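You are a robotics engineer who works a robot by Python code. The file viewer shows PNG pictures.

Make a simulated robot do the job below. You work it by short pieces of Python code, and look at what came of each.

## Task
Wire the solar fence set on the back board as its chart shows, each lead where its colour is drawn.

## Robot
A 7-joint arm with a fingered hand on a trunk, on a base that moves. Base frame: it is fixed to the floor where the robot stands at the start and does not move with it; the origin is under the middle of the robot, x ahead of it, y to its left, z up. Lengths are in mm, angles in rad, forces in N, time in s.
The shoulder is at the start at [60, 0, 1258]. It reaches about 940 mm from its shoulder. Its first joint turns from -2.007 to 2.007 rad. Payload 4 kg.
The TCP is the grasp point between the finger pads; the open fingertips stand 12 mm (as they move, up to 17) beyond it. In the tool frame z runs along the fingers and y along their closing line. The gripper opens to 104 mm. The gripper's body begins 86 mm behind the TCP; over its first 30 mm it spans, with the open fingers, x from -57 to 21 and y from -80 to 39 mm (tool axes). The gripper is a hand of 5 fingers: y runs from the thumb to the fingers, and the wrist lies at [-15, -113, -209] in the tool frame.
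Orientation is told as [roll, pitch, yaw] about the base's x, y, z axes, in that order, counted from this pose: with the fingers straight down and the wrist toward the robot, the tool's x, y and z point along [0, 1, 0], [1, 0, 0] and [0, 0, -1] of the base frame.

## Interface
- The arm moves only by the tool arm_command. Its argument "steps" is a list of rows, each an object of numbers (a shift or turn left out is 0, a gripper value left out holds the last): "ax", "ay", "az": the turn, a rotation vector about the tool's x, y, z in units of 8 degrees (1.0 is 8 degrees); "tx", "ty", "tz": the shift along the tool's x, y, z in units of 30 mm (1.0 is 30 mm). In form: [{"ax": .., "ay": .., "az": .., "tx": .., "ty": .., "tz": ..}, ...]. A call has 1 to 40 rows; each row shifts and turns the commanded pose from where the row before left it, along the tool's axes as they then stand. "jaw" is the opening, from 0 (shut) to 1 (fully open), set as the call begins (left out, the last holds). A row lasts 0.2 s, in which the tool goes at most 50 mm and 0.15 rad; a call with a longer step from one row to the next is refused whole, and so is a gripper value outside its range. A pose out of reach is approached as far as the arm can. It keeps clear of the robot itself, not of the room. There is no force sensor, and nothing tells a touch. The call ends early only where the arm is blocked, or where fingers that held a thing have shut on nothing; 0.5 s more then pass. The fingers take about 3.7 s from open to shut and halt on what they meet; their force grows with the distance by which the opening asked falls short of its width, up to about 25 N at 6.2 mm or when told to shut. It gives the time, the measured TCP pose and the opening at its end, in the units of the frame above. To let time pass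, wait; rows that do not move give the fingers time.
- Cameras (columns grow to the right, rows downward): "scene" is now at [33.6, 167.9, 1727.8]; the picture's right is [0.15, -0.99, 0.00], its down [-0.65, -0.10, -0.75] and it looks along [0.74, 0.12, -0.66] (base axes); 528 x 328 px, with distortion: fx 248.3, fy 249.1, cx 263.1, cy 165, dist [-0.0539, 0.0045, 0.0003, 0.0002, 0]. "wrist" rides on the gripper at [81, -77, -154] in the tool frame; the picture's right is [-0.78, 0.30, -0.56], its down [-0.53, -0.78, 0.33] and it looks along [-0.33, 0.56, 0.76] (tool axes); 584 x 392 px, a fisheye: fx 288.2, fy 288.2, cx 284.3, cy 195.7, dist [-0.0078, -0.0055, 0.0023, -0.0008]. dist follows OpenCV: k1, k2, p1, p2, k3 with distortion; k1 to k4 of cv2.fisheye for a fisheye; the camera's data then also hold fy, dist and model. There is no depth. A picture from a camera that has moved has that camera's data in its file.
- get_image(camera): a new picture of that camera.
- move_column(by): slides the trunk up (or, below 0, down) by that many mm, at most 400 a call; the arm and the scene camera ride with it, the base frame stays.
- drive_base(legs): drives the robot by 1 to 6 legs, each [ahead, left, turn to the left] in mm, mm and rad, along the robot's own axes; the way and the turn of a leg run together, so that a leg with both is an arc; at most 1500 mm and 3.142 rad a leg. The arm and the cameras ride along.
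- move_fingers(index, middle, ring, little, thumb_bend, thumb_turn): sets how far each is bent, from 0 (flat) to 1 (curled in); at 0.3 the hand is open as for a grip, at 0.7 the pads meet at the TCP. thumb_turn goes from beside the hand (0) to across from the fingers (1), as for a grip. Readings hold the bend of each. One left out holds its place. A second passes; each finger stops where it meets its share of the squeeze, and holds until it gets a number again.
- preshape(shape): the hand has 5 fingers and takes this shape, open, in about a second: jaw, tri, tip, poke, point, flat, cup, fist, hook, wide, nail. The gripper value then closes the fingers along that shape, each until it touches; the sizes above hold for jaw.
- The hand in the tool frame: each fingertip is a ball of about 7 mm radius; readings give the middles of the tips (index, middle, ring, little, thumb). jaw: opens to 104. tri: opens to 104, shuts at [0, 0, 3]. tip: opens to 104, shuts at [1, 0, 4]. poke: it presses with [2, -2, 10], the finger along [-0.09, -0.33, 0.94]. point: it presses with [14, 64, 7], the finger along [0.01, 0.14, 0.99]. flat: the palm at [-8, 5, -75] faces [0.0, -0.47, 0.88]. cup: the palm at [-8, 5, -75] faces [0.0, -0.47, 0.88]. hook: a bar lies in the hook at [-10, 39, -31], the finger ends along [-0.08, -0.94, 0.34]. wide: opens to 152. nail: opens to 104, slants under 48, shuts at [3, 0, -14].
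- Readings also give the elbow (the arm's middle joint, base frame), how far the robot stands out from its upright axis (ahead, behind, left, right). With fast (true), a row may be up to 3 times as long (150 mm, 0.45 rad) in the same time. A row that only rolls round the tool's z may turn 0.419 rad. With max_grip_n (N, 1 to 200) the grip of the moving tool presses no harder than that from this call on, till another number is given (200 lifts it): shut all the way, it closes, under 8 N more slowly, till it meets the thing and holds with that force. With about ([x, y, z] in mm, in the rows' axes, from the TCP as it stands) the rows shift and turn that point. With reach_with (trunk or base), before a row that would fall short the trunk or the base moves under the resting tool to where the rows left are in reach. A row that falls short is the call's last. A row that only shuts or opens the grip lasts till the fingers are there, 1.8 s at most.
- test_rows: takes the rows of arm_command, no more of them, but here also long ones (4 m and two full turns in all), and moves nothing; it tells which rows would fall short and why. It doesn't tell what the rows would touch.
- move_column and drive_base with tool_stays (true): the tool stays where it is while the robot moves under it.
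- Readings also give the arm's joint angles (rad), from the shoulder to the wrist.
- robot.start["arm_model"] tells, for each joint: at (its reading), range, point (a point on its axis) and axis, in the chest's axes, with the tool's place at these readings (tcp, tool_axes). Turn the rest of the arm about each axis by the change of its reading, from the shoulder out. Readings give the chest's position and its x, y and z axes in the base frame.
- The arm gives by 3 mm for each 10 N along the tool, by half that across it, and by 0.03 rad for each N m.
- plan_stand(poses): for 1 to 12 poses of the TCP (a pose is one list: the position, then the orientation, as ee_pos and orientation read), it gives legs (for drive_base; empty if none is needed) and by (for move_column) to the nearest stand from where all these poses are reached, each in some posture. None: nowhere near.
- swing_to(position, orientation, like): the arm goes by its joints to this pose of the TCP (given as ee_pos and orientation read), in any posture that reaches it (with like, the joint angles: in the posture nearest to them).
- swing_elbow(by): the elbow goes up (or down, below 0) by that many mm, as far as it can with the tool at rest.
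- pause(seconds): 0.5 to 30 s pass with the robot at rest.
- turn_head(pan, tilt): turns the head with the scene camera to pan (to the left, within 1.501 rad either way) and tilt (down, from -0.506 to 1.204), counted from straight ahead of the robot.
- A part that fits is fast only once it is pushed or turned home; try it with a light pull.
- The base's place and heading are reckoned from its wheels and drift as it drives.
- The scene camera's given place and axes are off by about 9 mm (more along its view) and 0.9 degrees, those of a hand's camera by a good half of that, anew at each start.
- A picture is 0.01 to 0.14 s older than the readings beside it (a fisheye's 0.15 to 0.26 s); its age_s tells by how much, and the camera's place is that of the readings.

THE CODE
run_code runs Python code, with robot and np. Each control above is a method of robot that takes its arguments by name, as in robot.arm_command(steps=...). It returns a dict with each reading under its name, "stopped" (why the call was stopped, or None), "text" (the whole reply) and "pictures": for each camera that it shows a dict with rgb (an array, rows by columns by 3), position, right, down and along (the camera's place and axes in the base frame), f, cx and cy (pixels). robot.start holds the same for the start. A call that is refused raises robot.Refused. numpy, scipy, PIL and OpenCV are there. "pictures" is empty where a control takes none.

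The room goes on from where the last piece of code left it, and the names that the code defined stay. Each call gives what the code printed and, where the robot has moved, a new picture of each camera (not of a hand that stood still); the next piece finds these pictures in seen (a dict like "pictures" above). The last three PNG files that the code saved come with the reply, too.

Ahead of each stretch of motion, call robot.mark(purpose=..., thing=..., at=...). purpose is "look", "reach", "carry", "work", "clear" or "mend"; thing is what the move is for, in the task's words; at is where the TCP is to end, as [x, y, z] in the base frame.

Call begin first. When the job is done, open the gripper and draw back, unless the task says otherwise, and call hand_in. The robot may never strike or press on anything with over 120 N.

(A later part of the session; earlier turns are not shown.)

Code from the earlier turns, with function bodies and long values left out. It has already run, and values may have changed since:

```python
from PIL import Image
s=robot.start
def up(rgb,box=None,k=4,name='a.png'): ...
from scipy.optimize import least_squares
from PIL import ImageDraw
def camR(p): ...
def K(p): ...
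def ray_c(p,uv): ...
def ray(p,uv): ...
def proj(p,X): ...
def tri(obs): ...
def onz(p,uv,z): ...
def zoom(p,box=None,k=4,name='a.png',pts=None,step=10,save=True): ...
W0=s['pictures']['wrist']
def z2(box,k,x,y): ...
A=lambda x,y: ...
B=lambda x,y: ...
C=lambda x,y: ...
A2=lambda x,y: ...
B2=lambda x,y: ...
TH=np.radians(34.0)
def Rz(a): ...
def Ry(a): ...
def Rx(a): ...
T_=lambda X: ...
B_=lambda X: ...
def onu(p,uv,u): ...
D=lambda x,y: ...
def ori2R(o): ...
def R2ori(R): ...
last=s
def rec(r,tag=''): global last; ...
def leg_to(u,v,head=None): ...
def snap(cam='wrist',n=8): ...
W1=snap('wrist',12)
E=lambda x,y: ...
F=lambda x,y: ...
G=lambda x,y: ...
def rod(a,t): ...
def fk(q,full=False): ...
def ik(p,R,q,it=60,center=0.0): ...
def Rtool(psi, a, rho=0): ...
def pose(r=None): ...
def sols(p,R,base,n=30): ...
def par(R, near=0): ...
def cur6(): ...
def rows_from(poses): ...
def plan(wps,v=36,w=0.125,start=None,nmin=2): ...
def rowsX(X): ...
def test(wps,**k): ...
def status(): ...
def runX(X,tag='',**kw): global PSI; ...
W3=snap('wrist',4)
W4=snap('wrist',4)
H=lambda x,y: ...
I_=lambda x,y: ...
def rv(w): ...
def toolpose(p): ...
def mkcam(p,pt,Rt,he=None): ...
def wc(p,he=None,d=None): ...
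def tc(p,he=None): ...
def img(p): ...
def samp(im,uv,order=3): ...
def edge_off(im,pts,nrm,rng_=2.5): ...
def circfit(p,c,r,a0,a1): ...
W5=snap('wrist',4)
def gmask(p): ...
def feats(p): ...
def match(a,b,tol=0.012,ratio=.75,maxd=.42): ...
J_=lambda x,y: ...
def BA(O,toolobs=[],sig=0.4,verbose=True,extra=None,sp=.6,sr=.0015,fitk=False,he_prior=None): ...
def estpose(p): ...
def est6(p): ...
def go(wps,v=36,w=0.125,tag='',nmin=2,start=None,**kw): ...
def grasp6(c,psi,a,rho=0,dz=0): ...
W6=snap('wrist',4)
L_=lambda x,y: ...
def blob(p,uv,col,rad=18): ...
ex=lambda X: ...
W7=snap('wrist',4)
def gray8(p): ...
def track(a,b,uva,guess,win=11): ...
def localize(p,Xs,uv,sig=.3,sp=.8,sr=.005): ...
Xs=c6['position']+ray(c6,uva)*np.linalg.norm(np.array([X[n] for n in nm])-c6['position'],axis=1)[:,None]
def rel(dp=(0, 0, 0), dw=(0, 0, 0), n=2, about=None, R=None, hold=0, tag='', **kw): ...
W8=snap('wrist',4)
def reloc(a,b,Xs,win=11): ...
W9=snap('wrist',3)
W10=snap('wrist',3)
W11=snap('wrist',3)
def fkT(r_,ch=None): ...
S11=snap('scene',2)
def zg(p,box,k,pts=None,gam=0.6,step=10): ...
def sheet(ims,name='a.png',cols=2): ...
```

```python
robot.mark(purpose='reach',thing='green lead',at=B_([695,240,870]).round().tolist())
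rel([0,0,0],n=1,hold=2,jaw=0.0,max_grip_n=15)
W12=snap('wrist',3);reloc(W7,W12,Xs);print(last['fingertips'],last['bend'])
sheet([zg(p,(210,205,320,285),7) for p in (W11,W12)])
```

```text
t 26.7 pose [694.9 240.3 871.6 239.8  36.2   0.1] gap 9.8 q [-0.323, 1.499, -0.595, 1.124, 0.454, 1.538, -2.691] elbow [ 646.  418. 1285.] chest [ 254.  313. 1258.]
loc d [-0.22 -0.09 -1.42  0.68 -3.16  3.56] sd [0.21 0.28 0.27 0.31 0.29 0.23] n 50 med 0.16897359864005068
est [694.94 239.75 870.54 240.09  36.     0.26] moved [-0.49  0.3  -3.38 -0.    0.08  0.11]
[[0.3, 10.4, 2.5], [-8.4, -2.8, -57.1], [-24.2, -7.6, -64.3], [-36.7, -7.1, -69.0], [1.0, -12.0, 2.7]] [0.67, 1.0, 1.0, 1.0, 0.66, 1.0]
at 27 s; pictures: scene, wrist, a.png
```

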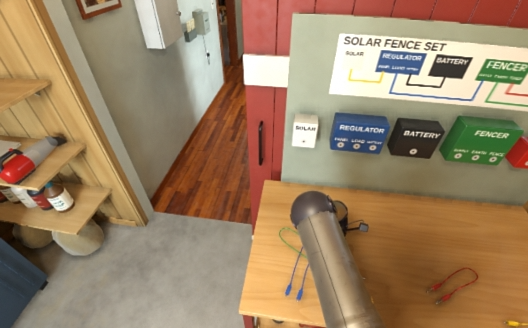

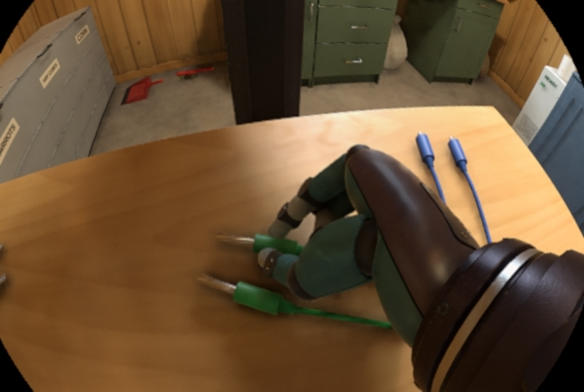

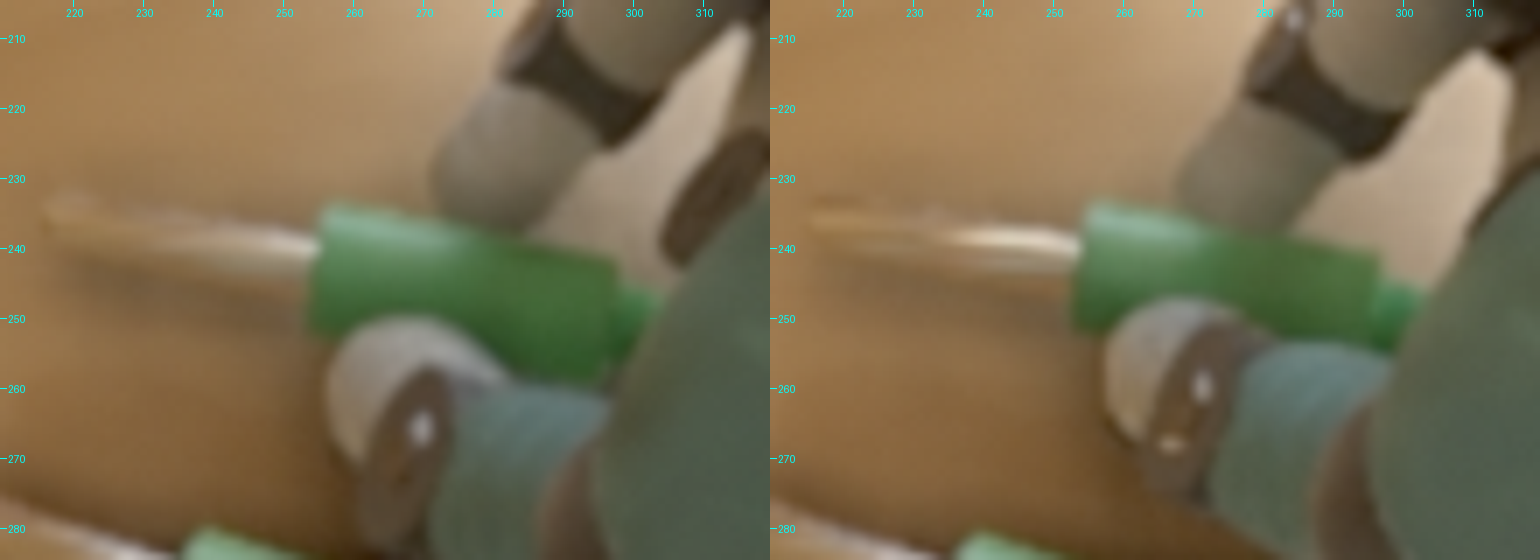

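```python
robot.mark(purpose='carry',thing='green lead',at=B_([1060,-215,1160]).round().tolist())
rel([0,0,60],n=6)
W13=snap('wrist',3);print(last['fingertips'],last['bend'])
sheet([zg(p,(210,205,320,285),7) for p in (W12,W13)])
```

```text
t 28.6 pose [695.  240.5 928.6 239.9  36.    0.1] gap 9.8 q [-0.358, 1.37, -0.63, 1.227, 0.424, 1.576, -2.724] elbow [ 632.  427. 1329.] chest [ 254.  313. 1258.]
[[0.8, 11.0, 4.0], [-7.7, -1.8, -58.9], [-25.3, -4.3, -65.8], [-36.9, -4.7, -71.9], [1.8, -11.9, 2.8]] [0.66, 1.0, 1.0, 1.0, 0.66, 1.0]
at 29 s; pictures: scene, wrist, a.png
```

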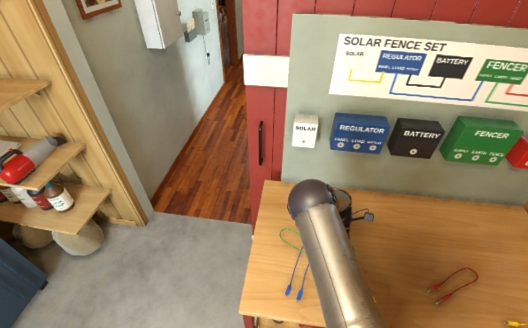

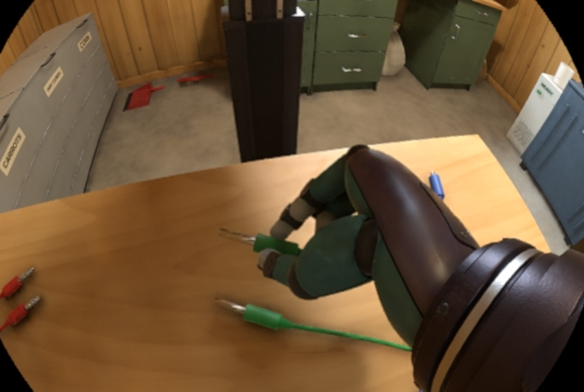

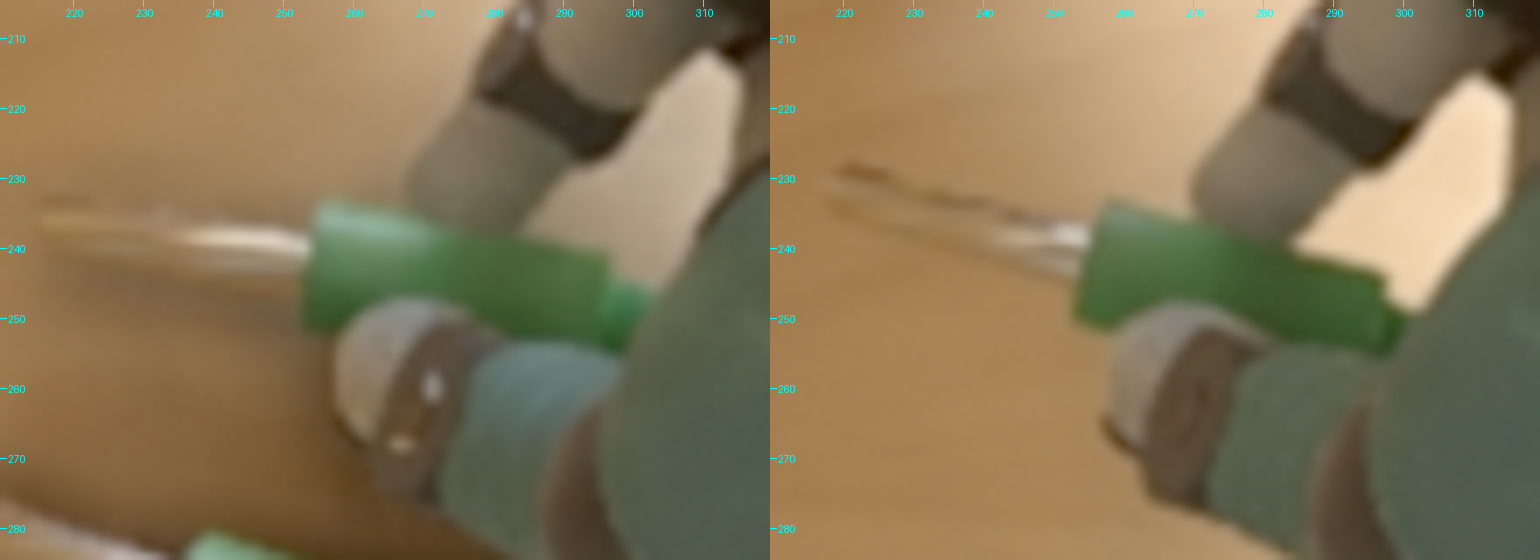

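```python
def dvec(yaw,pit): y,p=np.radians([yaw,pit]);return np.array([np.cos(y)*np.cos(p),np.sin(y)*np.cos(p),np.sin(p)])
def cyl_pts(cam,c,d,L,r,ns=22,ne=9):
    # silhouette points of a cylinder: sides A,B, front, rear; with outward 3d normals
    w=cam['position']-c;e1=w-(w@d)*d;D=np.linalg.norm(e1);e1/=D;e2=np.cross(d,e1);b=np.arccos(r/D)
    P=[];N=[];lab=[]
    for sg,l in((1,'A'),(-1,'B')):
        n=np.cos(b)*e1+sg*np.sin(b)*e2
        for t in np.linspace(-L/2+1.3,L/2-1.3,ns): P.append(c+t*d+r*n);N.append(n);lab.append(l)
    for sg,l in((1,'F'),(-1,'R')):
        e=c+sg*L/2*d;vis=(cam['position']-e)@d*sg>0
        for y in np.r_[np.linspace(-.82,-.6,3),np.linspace(.6,.82,3),np.linspace(-.45,.45,ne-4)]:
            if abs(y)<.55 and (l=='R' or vis): 
                P.append(e);N.append(sg*d);lab.append('x');continue
            P.append(e+r*(y*e2+(-1 if vis else 1)*np.sqrt(1-y*y)*e1));N.append(sg*d);lab.append(l)
    return np.array(P),np.array(N),np.array(lab)
def chan(p,col):
    im=img(p);l=np.log(im+12)
    return l*60
def edges_for(p,cam,c,d,L,r,mask=None,rng_=2.):
    P,N,lab=cyl_pts(cam,c,d,L,r);uv=proj(cam,P);n=proj(cam,P+.1*N)-uv;n/=np.linalg.norm(n,axis=1)[:,None]
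    u0,v0=np.maximum(uv.min(0).astype(int)-12,0);u1,v1=uv.max(0).astype(int)+12
    im=img(p)[v0:v1,u0:u1];t,g=edge_off(im,uv-[u0,v0],n,rng_)
    ok=(g>5)&(lab!='x')
    if mask is not None: ok&=~mask(uv,lab)
    return uv+t[:,None]*n,n,ok
def fit_cyl(p,cam,x0,model,prior,mask=None,its=4,sig=.25):
    x=np.array(x0,float)
    for it in range(its):
        E_,n,ok=edges_for(p,cam,*model(x),mask=mask,rng_=3 if it==0 else 1.6)
        def f(x): return np.r_[(((proj(cam,cyl_pts(cam,*model(x))[0])-E_)*n).sum(1)/sig)[ok],prior(x)]
        o=least_squares(f,x,loss='soft_l1');x=o.x
    return x,E_[ok],np.sqrt((o.fun[:ok.sum()]**2).mean())*sig
def outline(cam,c,d,L,r,pin=30,rp=3.17):
    P,_,lab=cyl_pts(cam,c,d,L,r,8,7);Q,_,l2=cyl_pts(cam,c+d*(L/2+pin/2),d,pin,rp,4,5)
    return proj(cam,np.r_[P[lab!='x'],Q[(l2=='A')|(l2=='B')],[c+d*(L/2+pin)]])
def dots(im,box,k,pts,col='magenta'):
    d=ImageDraw.Draw(im)
    for u,v in pts:
        x=(u-box[0]+.5)*k;y=(v-box[1]+.5)*k;d.ellipse([x-1.5,y-1.5,x+1.5,y+1.5],fill=col)
    return im
ZP=869.3
ims=[]
for p,x0 in((W5,[729.2,218.7,240.5]),(W7,[729.2,218.7,240.5]),(W7,[695.1,238.2,240]),(W12,[729.2,218.7,240.5])):
    md=lambda x:(np.r_[x[:2],ZP],dvec(x[2],0),x[3],x[4])
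    x,E_,e=fit_cyl(p,wc(p),x0+[29.3,6.5],md,lambda x:[]);print(x,e,len(E_))
    m=proj(wc(p),md(x)[0]).round();box=(m[0]-70,m[1]-35,m[0]+40,m[1]+25)
    ims.append(dots(zg(p,box,7),box,7,outline(wc(p),*md(x))))
sheet(ims)
```

```text
[729.483 218.892 239.851  29.147   7.104] 0.21791667774511417 61
[729.581 218.733 241.     29.624   7.158] 0.41274653539230044 60
[695.76  237.799 239.153  28.466   6.89 ] 0.6315521961096574 53
[728.985 219.416 239.966  28.812   7.048] 0.3336202131612746 61
at 29 s; pictures: a.png
```

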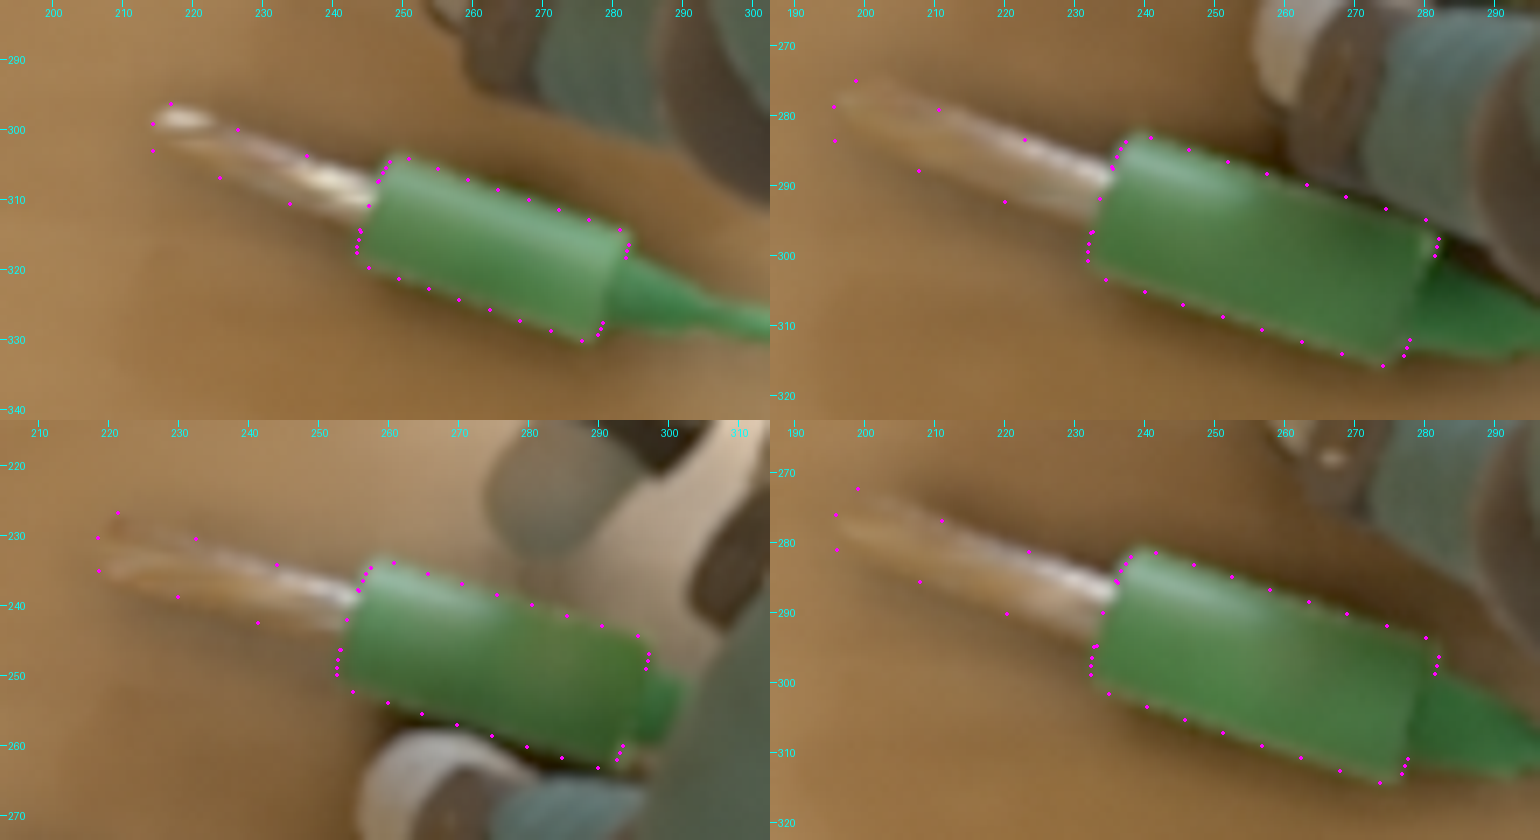

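```python
from matplotlib.path import Path as _P
```

```text
Traceback (most recent call last):
  File "code33", line 2, in <module>
    from matplotlib.path import Path as _P
ModuleNotFoundError: No module named 'matplotlib'
at 29 s; pictures: none, as the robot has not moved
```

```python
AH=36.
MH=Rtool(0,AH)   # tool -> hand frame (x along plug, y left, z up)
def hc(p): return mkcam(p,np.zeros(3),MH)
def thumbmask(uv,lab):
    # thumb covers the lower side of the plug
    return ((uv[:,1]>247+(uv[:,0]-262)*0.08)&(uv[:,0]>256.5))
def fit_held(p,x0,sz=.3,sp=.3,syaw=20,L=29,r=7,pin=30,rp=3.17,box=(205,205,315,280),k=7,mask=thumbmask):
    md=lambda x:(x[:3],dvec(x[3],x[4]),x[5],x[6]);x0=np.r_[x0[:5],L,r]
    x,E_,e=fit_cyl(p,hc(p),x0,md,lambda x:(x-x0)/[5,5,sz,syaw,sp,.4,.15],mask=mask)
    print('held',x.round(2),'rms',round(e,2),len(E_),'tip',(x[:3]+dvec(x[3],x[4])*(L/2+pin)).round(2))
    im=dots(dots(zg(p,box,k),box,k,E_,'yellow'),box,k,outline(hc(p),*md(x),pin,rp))
    return x,im
z12=ZP-est6(W12)[2];print(z12)
h12,i1=fit_held(W12,[2,0,z12,6,0])
h13,i2=fit_held(W13,[2,0,z12-1,3,0])
sheet([i1,i2])
print(np.array([W12['read']['fingertips'][i] for i in(0,4)])@MH.T,np.array([W13['read']['fingertips'][i] for i in(0,4)])@MH.T)
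for p in (W12,W13): print(circfit(p,(277,232),8.7,140,230),circfit(p,(269,259),11,170,280))
```

```text
-1.2353359460712454
held [ 1.42  1.07 -1.27  8.08  0.   28.87  6.28] rms 0.32 37 tip [45.48  7.32 -1.27]
held [ 0.93  1.21 -2.28  0.75  0.03 28.74  6.6 ] rms 0.31 37 tip [45.42  1.8  -2.25]
[[  1.712 -10.4    -1.846]
 [  2.396  12.     -1.597]] [[  2.998 -11.     -2.766]
 [  3.102  11.9    -1.207]]
(array([274.404, 231.581]), np.float64(7.238655823144913), np.float64(0.7752450906085455)) (array([267.139, 257.122]), np.float64(9.74090846391689), np.float64(0.13268134640120174))
(array([275.822, 231.566]), np.float64(6.343542798167282), np.float64(0.15321992177838875)) (array([267.596, 257.759]), np.float64(9.789158024241862), np.float64(0.4540418098184867))
at 29 s; pictures: a.png
```

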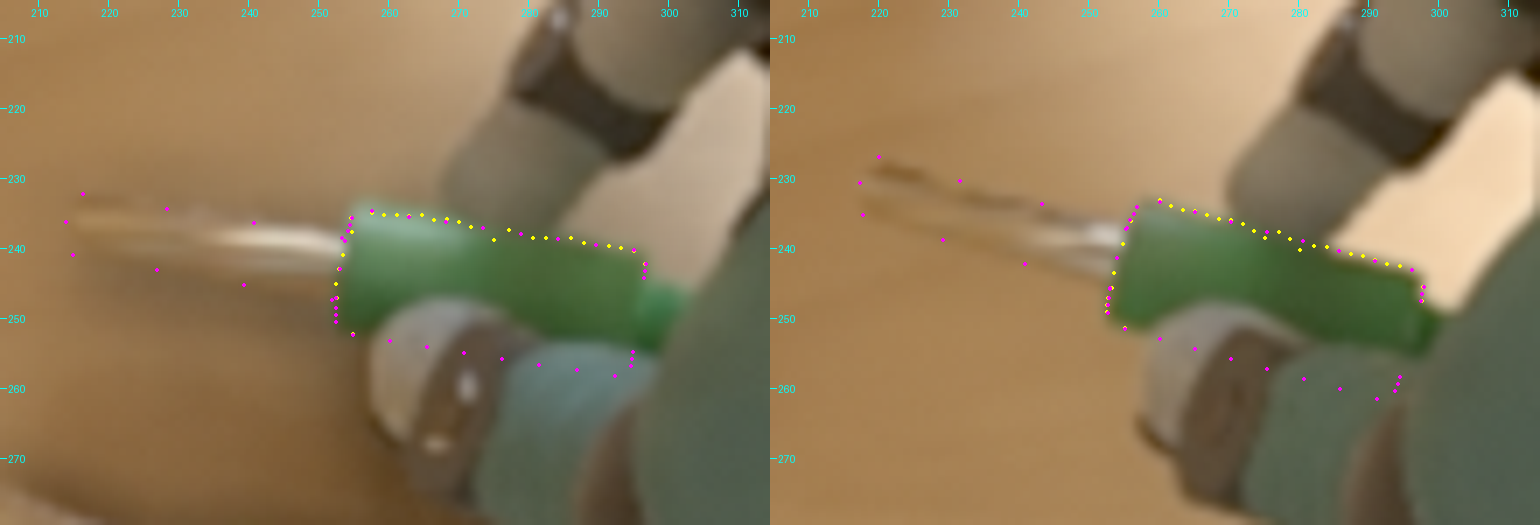

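```python
wps=[[700,238,1010,195,20,0],[720,230,1110,125,15,0],[770,180,1180,50,28,0],[810,110,1200,0,36,0]]
t=test(wps)
```

```text
36 rows: every row is in reach
fingertips at the last pose, as now bent (base frame): [[620.0, 536.0, 1197.0], [576.0, 523.0, 1243.0], [559.0, 515.0, 1238.0], [549.0, 508.0, 1235.0], [607.0, 556.0, 1198.0]]
at 29 s; pictures: scene, wrist
```

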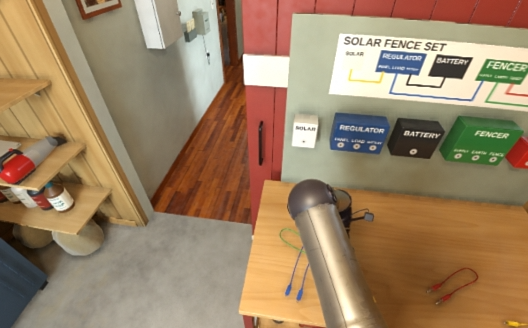

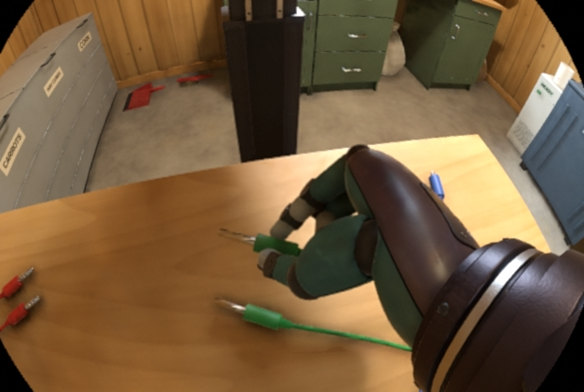

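```python
S13=snap('scene',2)
robot.mark(purpose='carry',thing='green lead',at=B_([1065,-550,1160]).round().tolist())
go(wps)
W14=snap('wrist',3);S14=snap('scene',2);print(last['fingertips'],last['bend'])
def chan(p,col):
    im=img(p);R_,G_,B__=im[...,0],im[...,1],im[...,2]
    c={'g':(G_-R_)*2,'r':(R_-1.5*G_)*2,'b':(B__-.6*R_)*2,'y':(G_-1.4*B__)*2,'k':im.mean(2)*1.5,None:None}[col]
    return im if c is None else c[...,None]
COL='g'
def edges_for(p,cam,c,d,L,r,mask=None,rng_=2.):
    P,N,lab=cyl_pts(cam,c,d,L,r);uv=proj(cam,P);n=proj(cam,P+.1*N)-uv;n/=np.linalg.norm(n,axis=1)[:,None]
    u0,v0=np.maximum(uv.min(0).astype(int)-12,0);u1,v1=uv.max(0).astype(int)+12
    im=chan(p,COL)[v0:v1,u0:u1];t,g=edge_off(im,uv-[u0,v0],n,rng_)
    ok=(g>5)&(lab!='x')
    if mask is not None: ok&=~mask(uv,lab)
    return uv+t[:,None]*n,n,ok
h12,i1=fit_held(W12,[2,0,z12,6,0])
h13,i2=fit_held(W13,[2,0,z12-1,3,0])
h14,i3=fit_held(W14,h13)
sheet([i1,i2,i3,zg(S13,(335,260,385,300),13)])
```

```text
t 36.9 pose [ 811.8  108.4 1200.5    0.2   35.5    0.1] gap 10.2 q [-0.805, 0.918, -1.468, 1.962, 1.236, 0.412, 0.552] elbow [ 507.  509. 1471.] chest [ 252.  312. 1259.]
   err [ 1.79 -1.62  0.5   0.19 -0.53  0.11]
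[[0.8, 11.0, 4.0], [-7.7, -1.8, -58.9], [-25.3, -4.3, -65.8], [-36.9, -4.7, -71.9], [1.1, -11.7, 3.1]] [0.66, 1.0, 1.0, 1.0, 0.66, 1.0]
held [ 1.21  1.11 -1.26  5.98  0.02 29.03  6.62] rms 0.37 37 tip [45.47  5.75 -1.24]
held [ 0.84  1.43 -2.29  0.41  0.04 28.54  6.67] rms 0.17 37 tip [45.34  1.75 -2.26]
held [ 0.62  1.24 -2.33  1.35  0.07 28.73  6.49] rms 0.19 37 tip [45.11  2.28 -2.27]
at 37 s; pictures: scene, wrist, a.png
```

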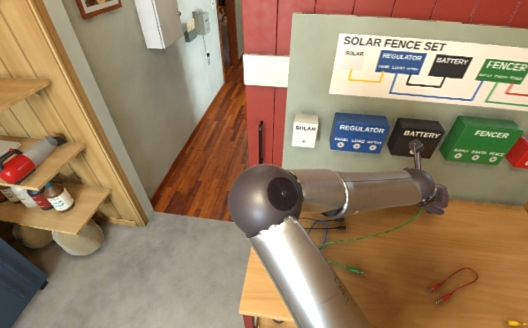

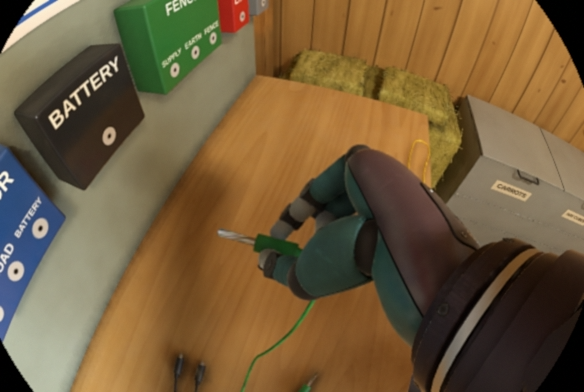

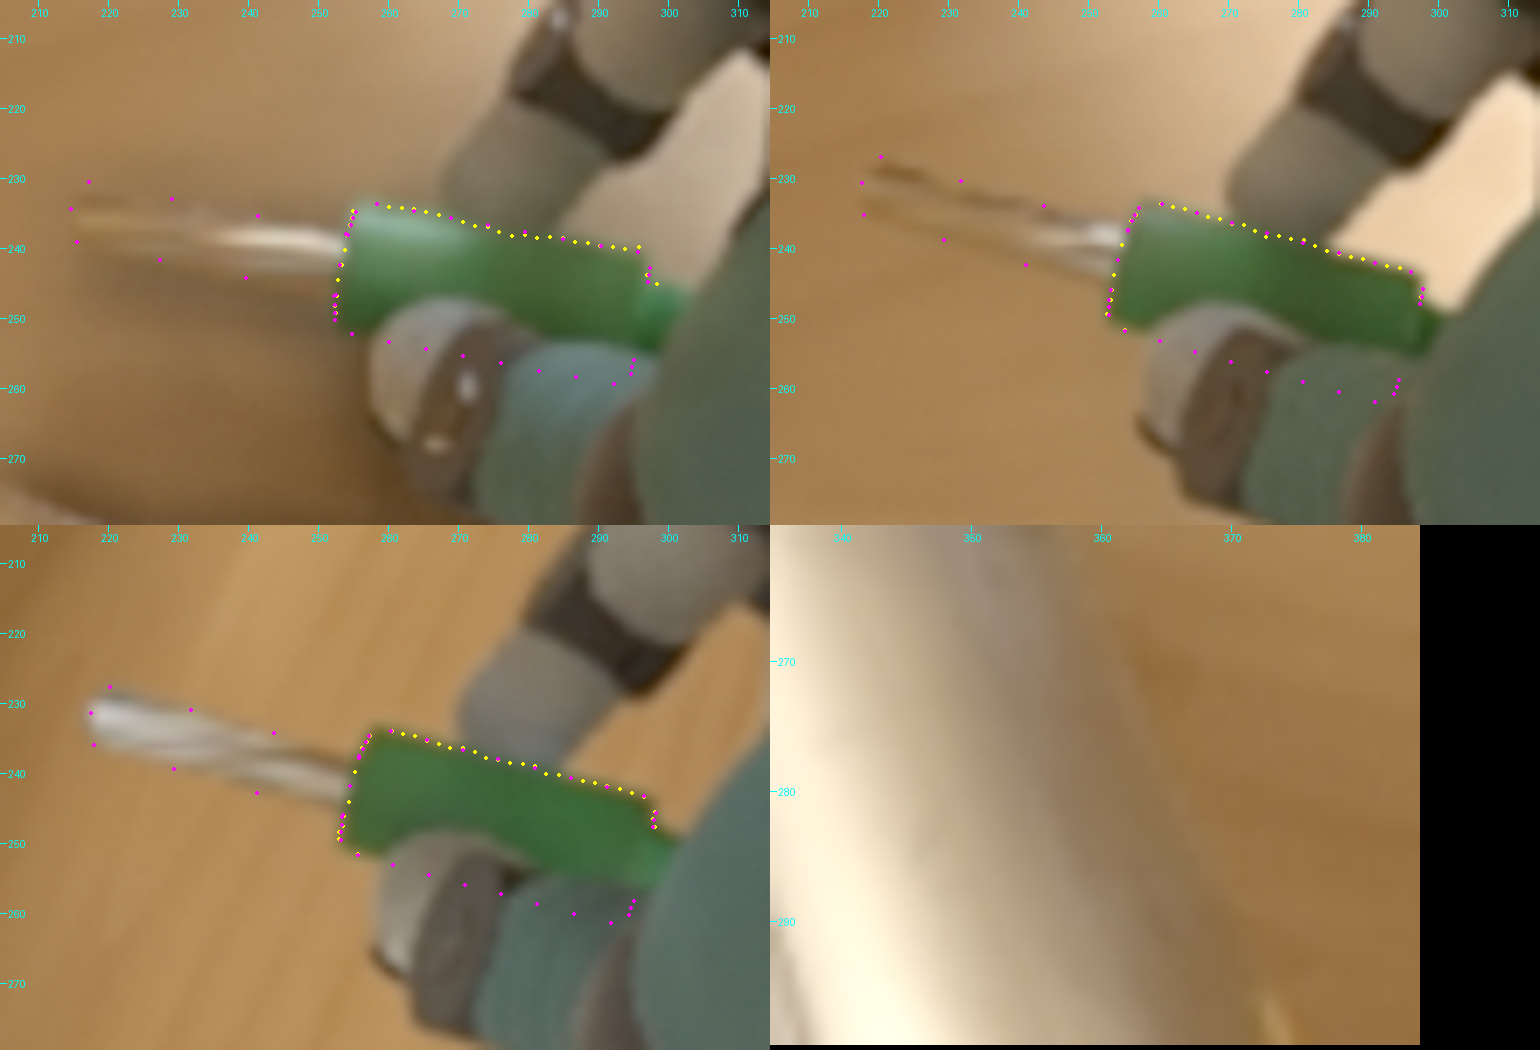

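```python
ZT=862.3
def line_meas(p,cam,P0,P1,nrm3,n=40,rng_=6):
    P=np.linspace(P0,P1,n);uv=proj(cam,P);g=proj(cam,P+np.array(nrm3))-uv
    tg=proj(cam,P+(np.array(P1)-P0)/1000)-uv;tg/=np.linalg.norm(tg,axis=1)[:,None];nn=np.c_[-tg[:,1],tg[:,0]]
    m=gmask(p) if p['model']=='fisheye' else np.ones(p['rgb'].shape[:2],bool)
    ok=np.array([8<u<m.shape[1]-8 and 8<v<m.shape[0]-8 and m[int(v),int(u)] for u,v in uv])
    t,gr=edge_off(img(p),uv[ok],nn[ok],rng_);return (uv[ok]+t[:,None]*nn[ok])[gr>6]
W0['read']={k:v for k,v in s.items() if k not in('pictures','text')}
for nm,p,u in(('W0',W0,540),('W3',W3,550),('W5',W5,550),('W7',W7,550),('W14',W14,545),('W0',W0,1145),('W1',W1,1145),('W3',W3,1145),('W14',W14,1145)):
    c=wc(p);E_=line_meas(p,c,[u,-580,ZT],[u,500,ZT],[1,0,0])
    P=np.array([onz(c,e,ZT) for e in E_]);o=least_squares(lambda x:x[0]+x[1]*P[:,1]-P[:,0],[u,0],loss='soft_l1');print(nm,len(P),P[:,1].min().round(),P[:,1].max().round(),o.x[0].round(1),np.degrees(o.x[1]).round(2),np.median(np.abs(o.fun)).round(2))
c=wc(W0)
print('foot',onz(c,A2(830,302),0),'hay',onz(c,A2(965,485),0),'cab',onz(c,A2(945,570),0),onz(c,A2(1010,1000),0),'shelf',onz(c,A2(831,285),110),onz(c,A2(20,280),110))
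zoom(S14,(240,170,480,320),6,'a.png')
zoom(W14,(0,0,290,300),5,'b.png',step=20)
```

```text
W0 24 -580.0 57.0 546.5 0.76 0.83
W3 13 168.0 499.0 548.2 0.67 0.17
W5 22 -137.0 496.0 551.6 0.55 0.45
W7 22 -79.0 495.0 553.1 0.41 0.35
W14 10 -584.0 -332.0 549.3 1.08 1.05
W0 27 -578.0 139.0 1141.6 0.9 0.8
W1 20 -26.0 500.0 1144.3 0.42 0.29
W3 4 417.0 503.0 1119.3 3.82 0.65
W14 36 -568.0 390.0 1139.5 1.01 0.44
foot [ 563.706 -610.05     0.   ] hay [ 333.384 -748.013    0.   ] cab [ 235.436 -706.034    0.   ] [-305.328 -674.129    0.   ] shelf [ 566.314 -587.744  110.   ] [579.689 350.059 110.   ]
at 37 s; pictures: a.png, b.png
```

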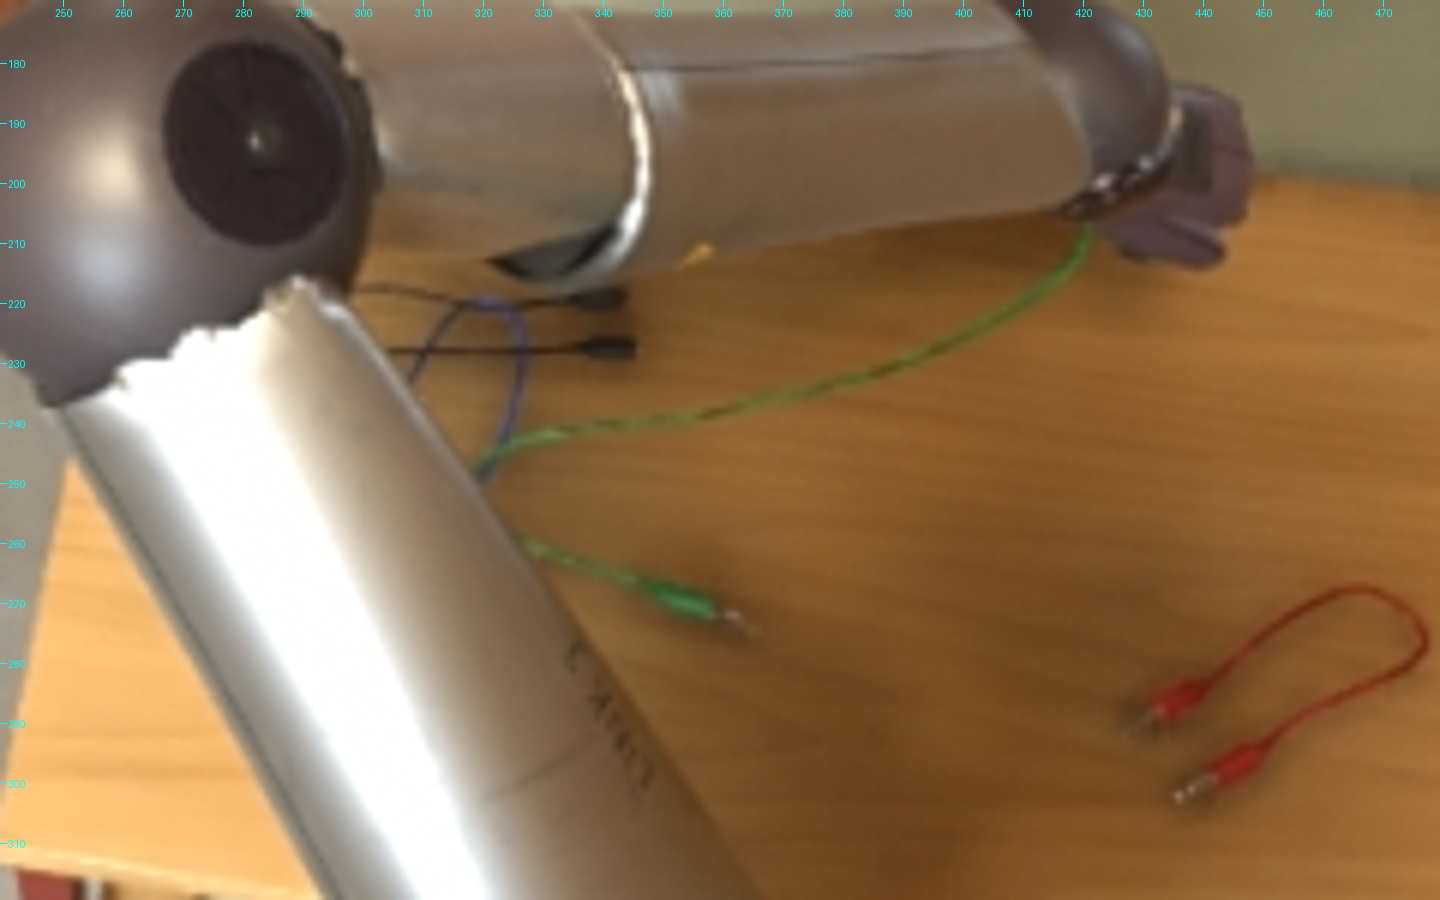

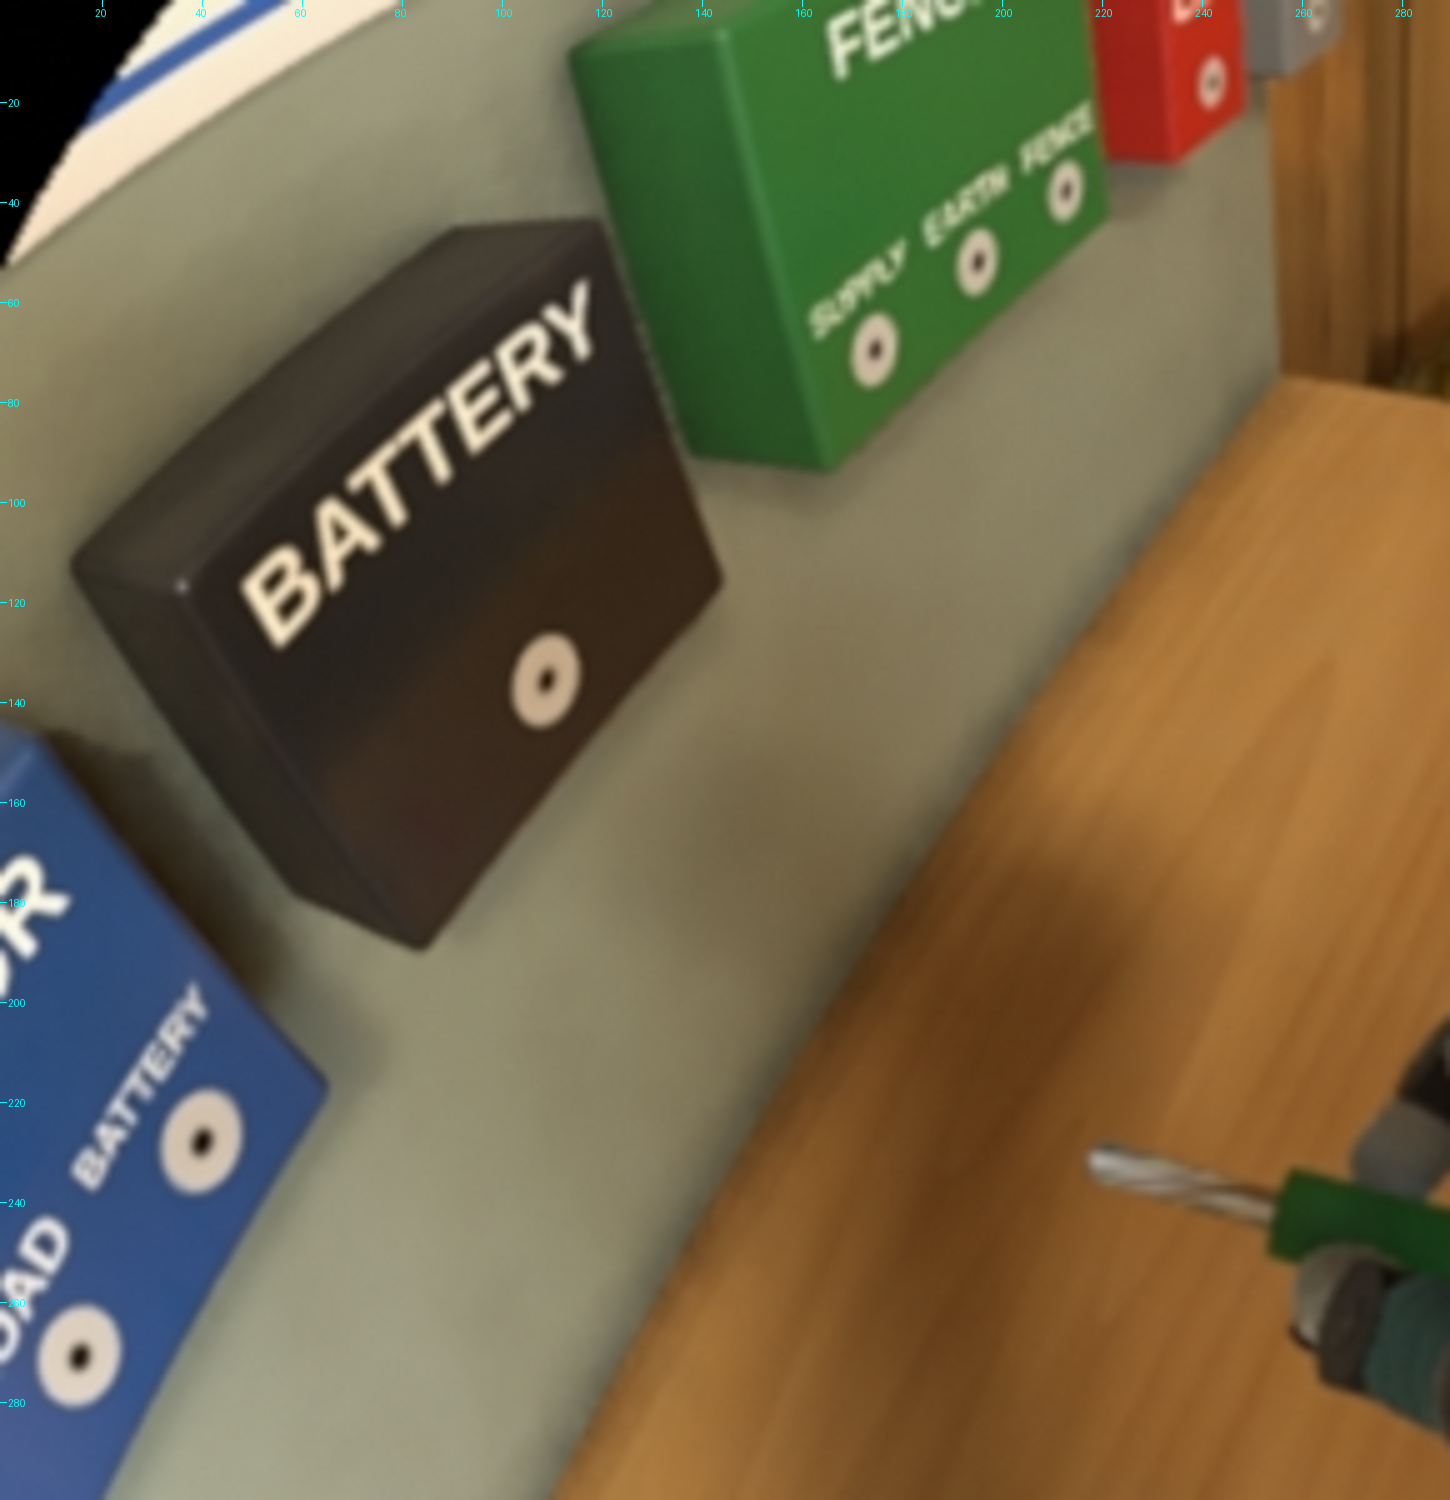

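```python
rec(robot.drive_base(legs=[[7,-280,0]]),'drive2');status()
W15=snap('wrist',3);S15=snap('scene',2)
zoom(S15,(140,150,460,328),5,'a.png')
```

```text
t 39.0 pose [ 814.7 -162.8 1200.6    0.4   35.5    0. ] gap 10.2 q [-0.803, 0.918, -1.466, 1.962, 1.236, 0.412, 0.552] elbow [ 509.  235. 1468.] chest [ 256.   40. 1256.]
at 39 s; pictures: scene, wrist, a.png
```

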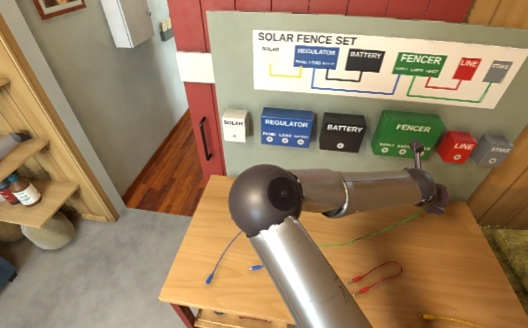

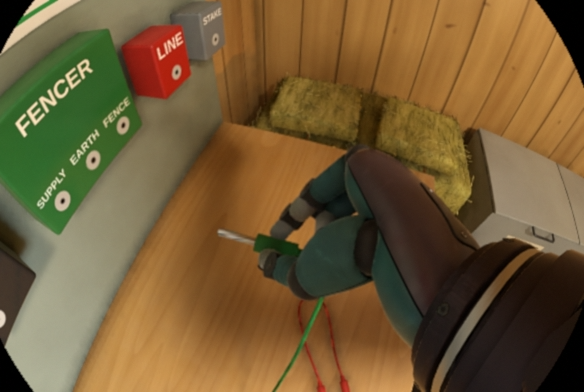

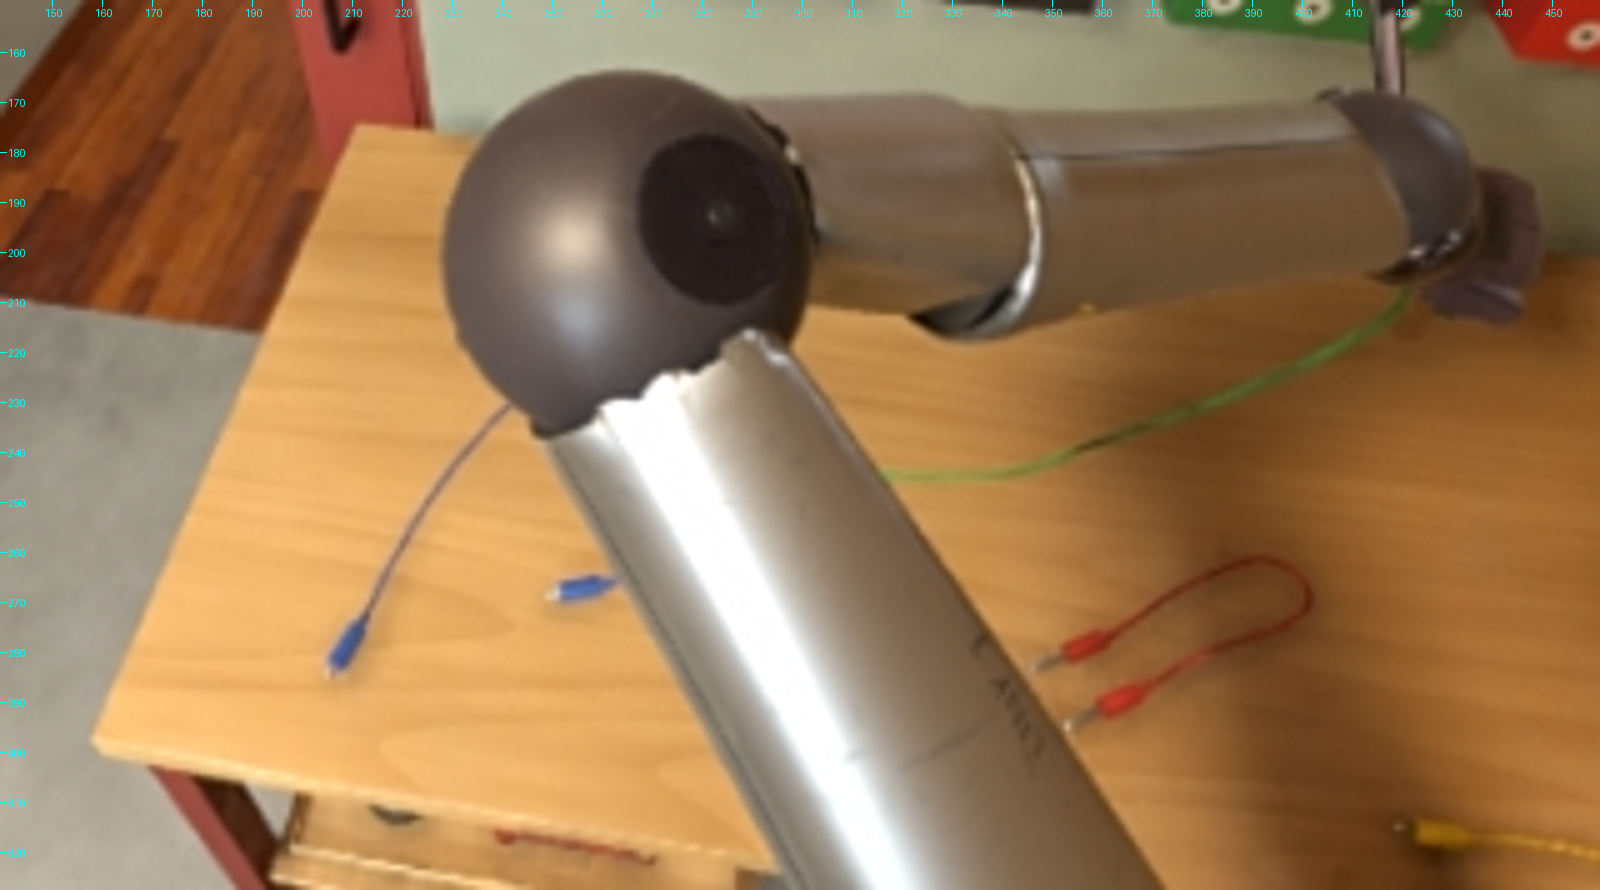

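```python
go([[910,-255,1170,-1.5,36,0]])
W16=snap('wrist',3);S16=snap('scene',2)
zoom(S16,(180,150,440,328),6,'a.png')
```

```text
t 44.3 pose [ 910.2 -257.  1168.6   -1.6   36.2    0.3] gap 8.5 q [-0.394, 1.105, -1.288, 1.555, 1.278, 0.471, 0.641] elbow [ 604.  153. 1416.] chest [ 257.   37. 1258.]
   err [ 0.19 -2.01 -1.4  -0.08  0.21  0.34]
at 44 s; pictures: scene, wrist, a.png
```

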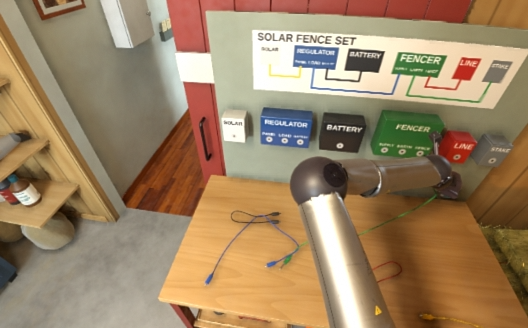

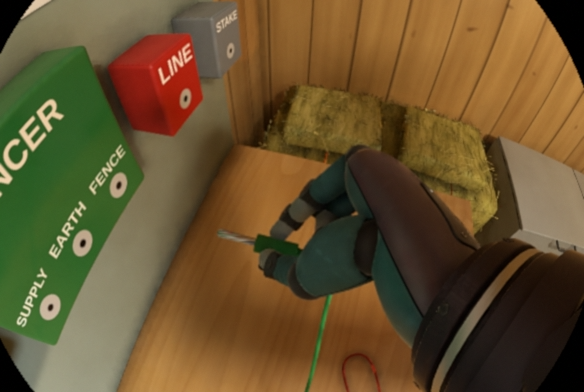

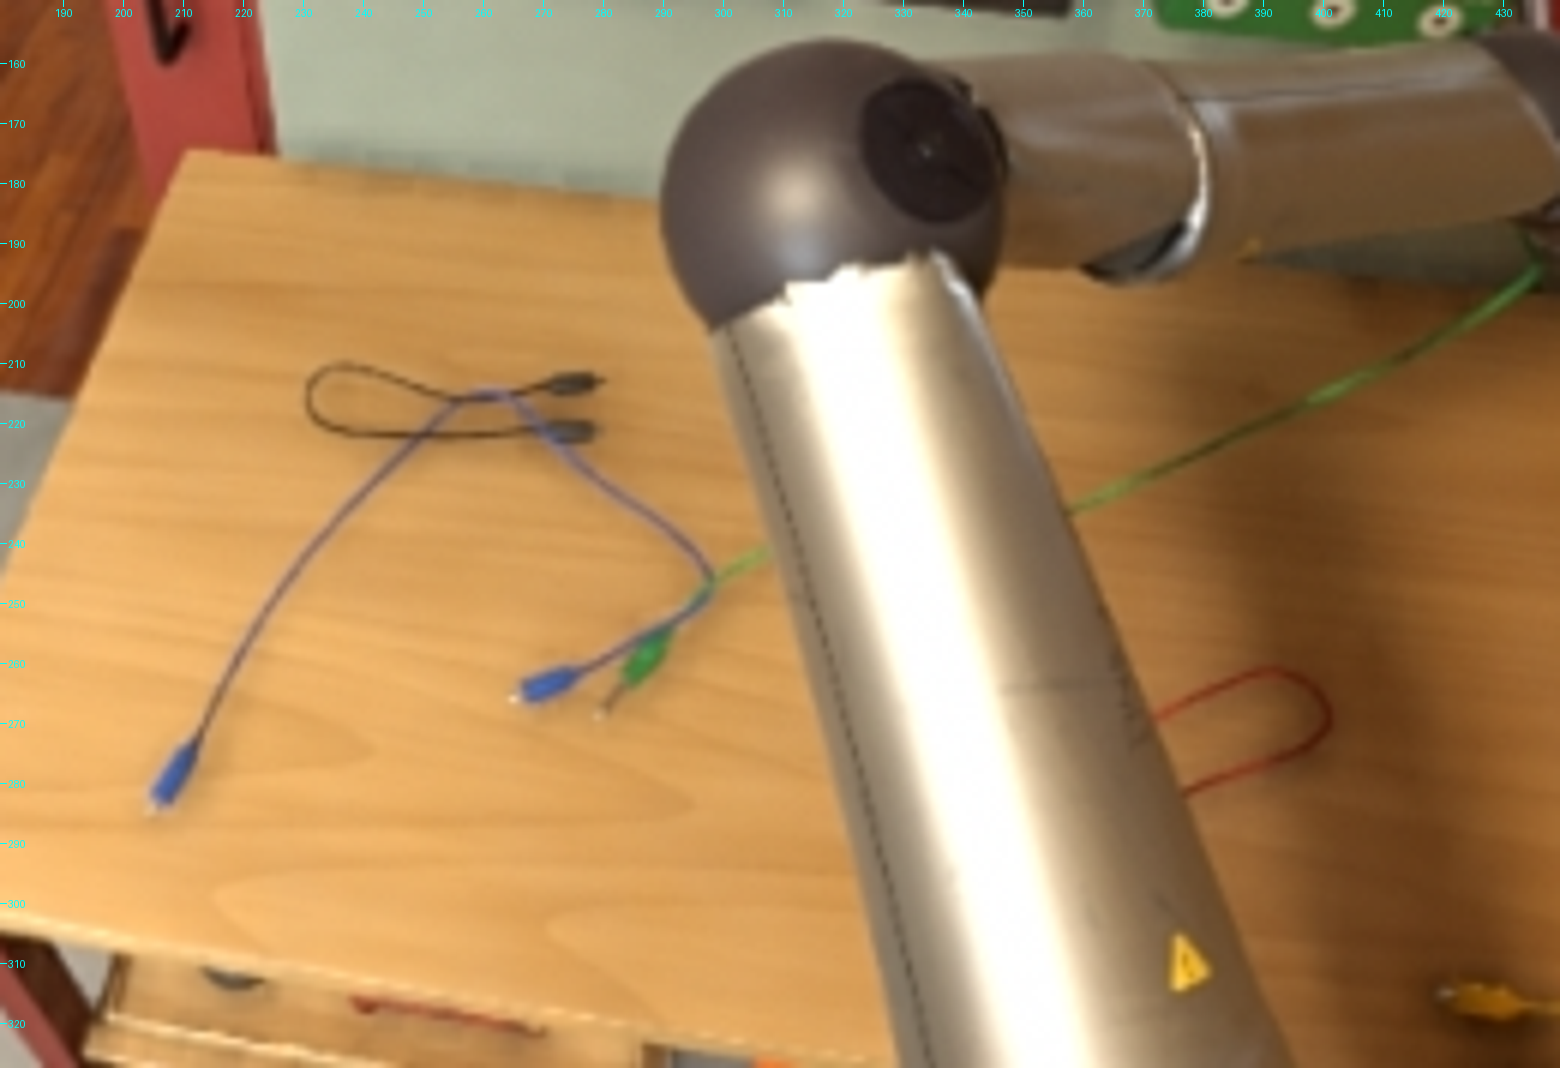

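```python
rec(robot.drive_base(legs=[[7,-305,0]]),'drive3');status()
W17=snap('wrist',3);S17=snap('scene',2)
zoom(S17,(130,150,390,328),6,'a.png')
h16,i1=fit_held(W16,h14);h17,i2=fit_held(W17,h14);sheet([i1,i2],'b.png')
```

```text
t 47.2 pose [ 912.8 -561.2 1168.6   -1.6   36.1    0.3] gap 8.5 q [-0.393, 1.105, -1.29, 1.553, 1.276, 0.473, 0.642] elbow [ 609. -153. 1415.] chest [ 261. -264. 1258.]
held [ 0.64  1.42 -2.38  1.46  0.11 28.44  6.39] rms 0.24 37 tip [45.13  2.56 -2.29]
held [ 0.02  1.64 -2.31  0.78  0.11 30.12  6.64] rms 0.41 37 tip [44.51  2.25 -2.23]
at 47 s; pictures: scene, wrist, a.png, b.png
```

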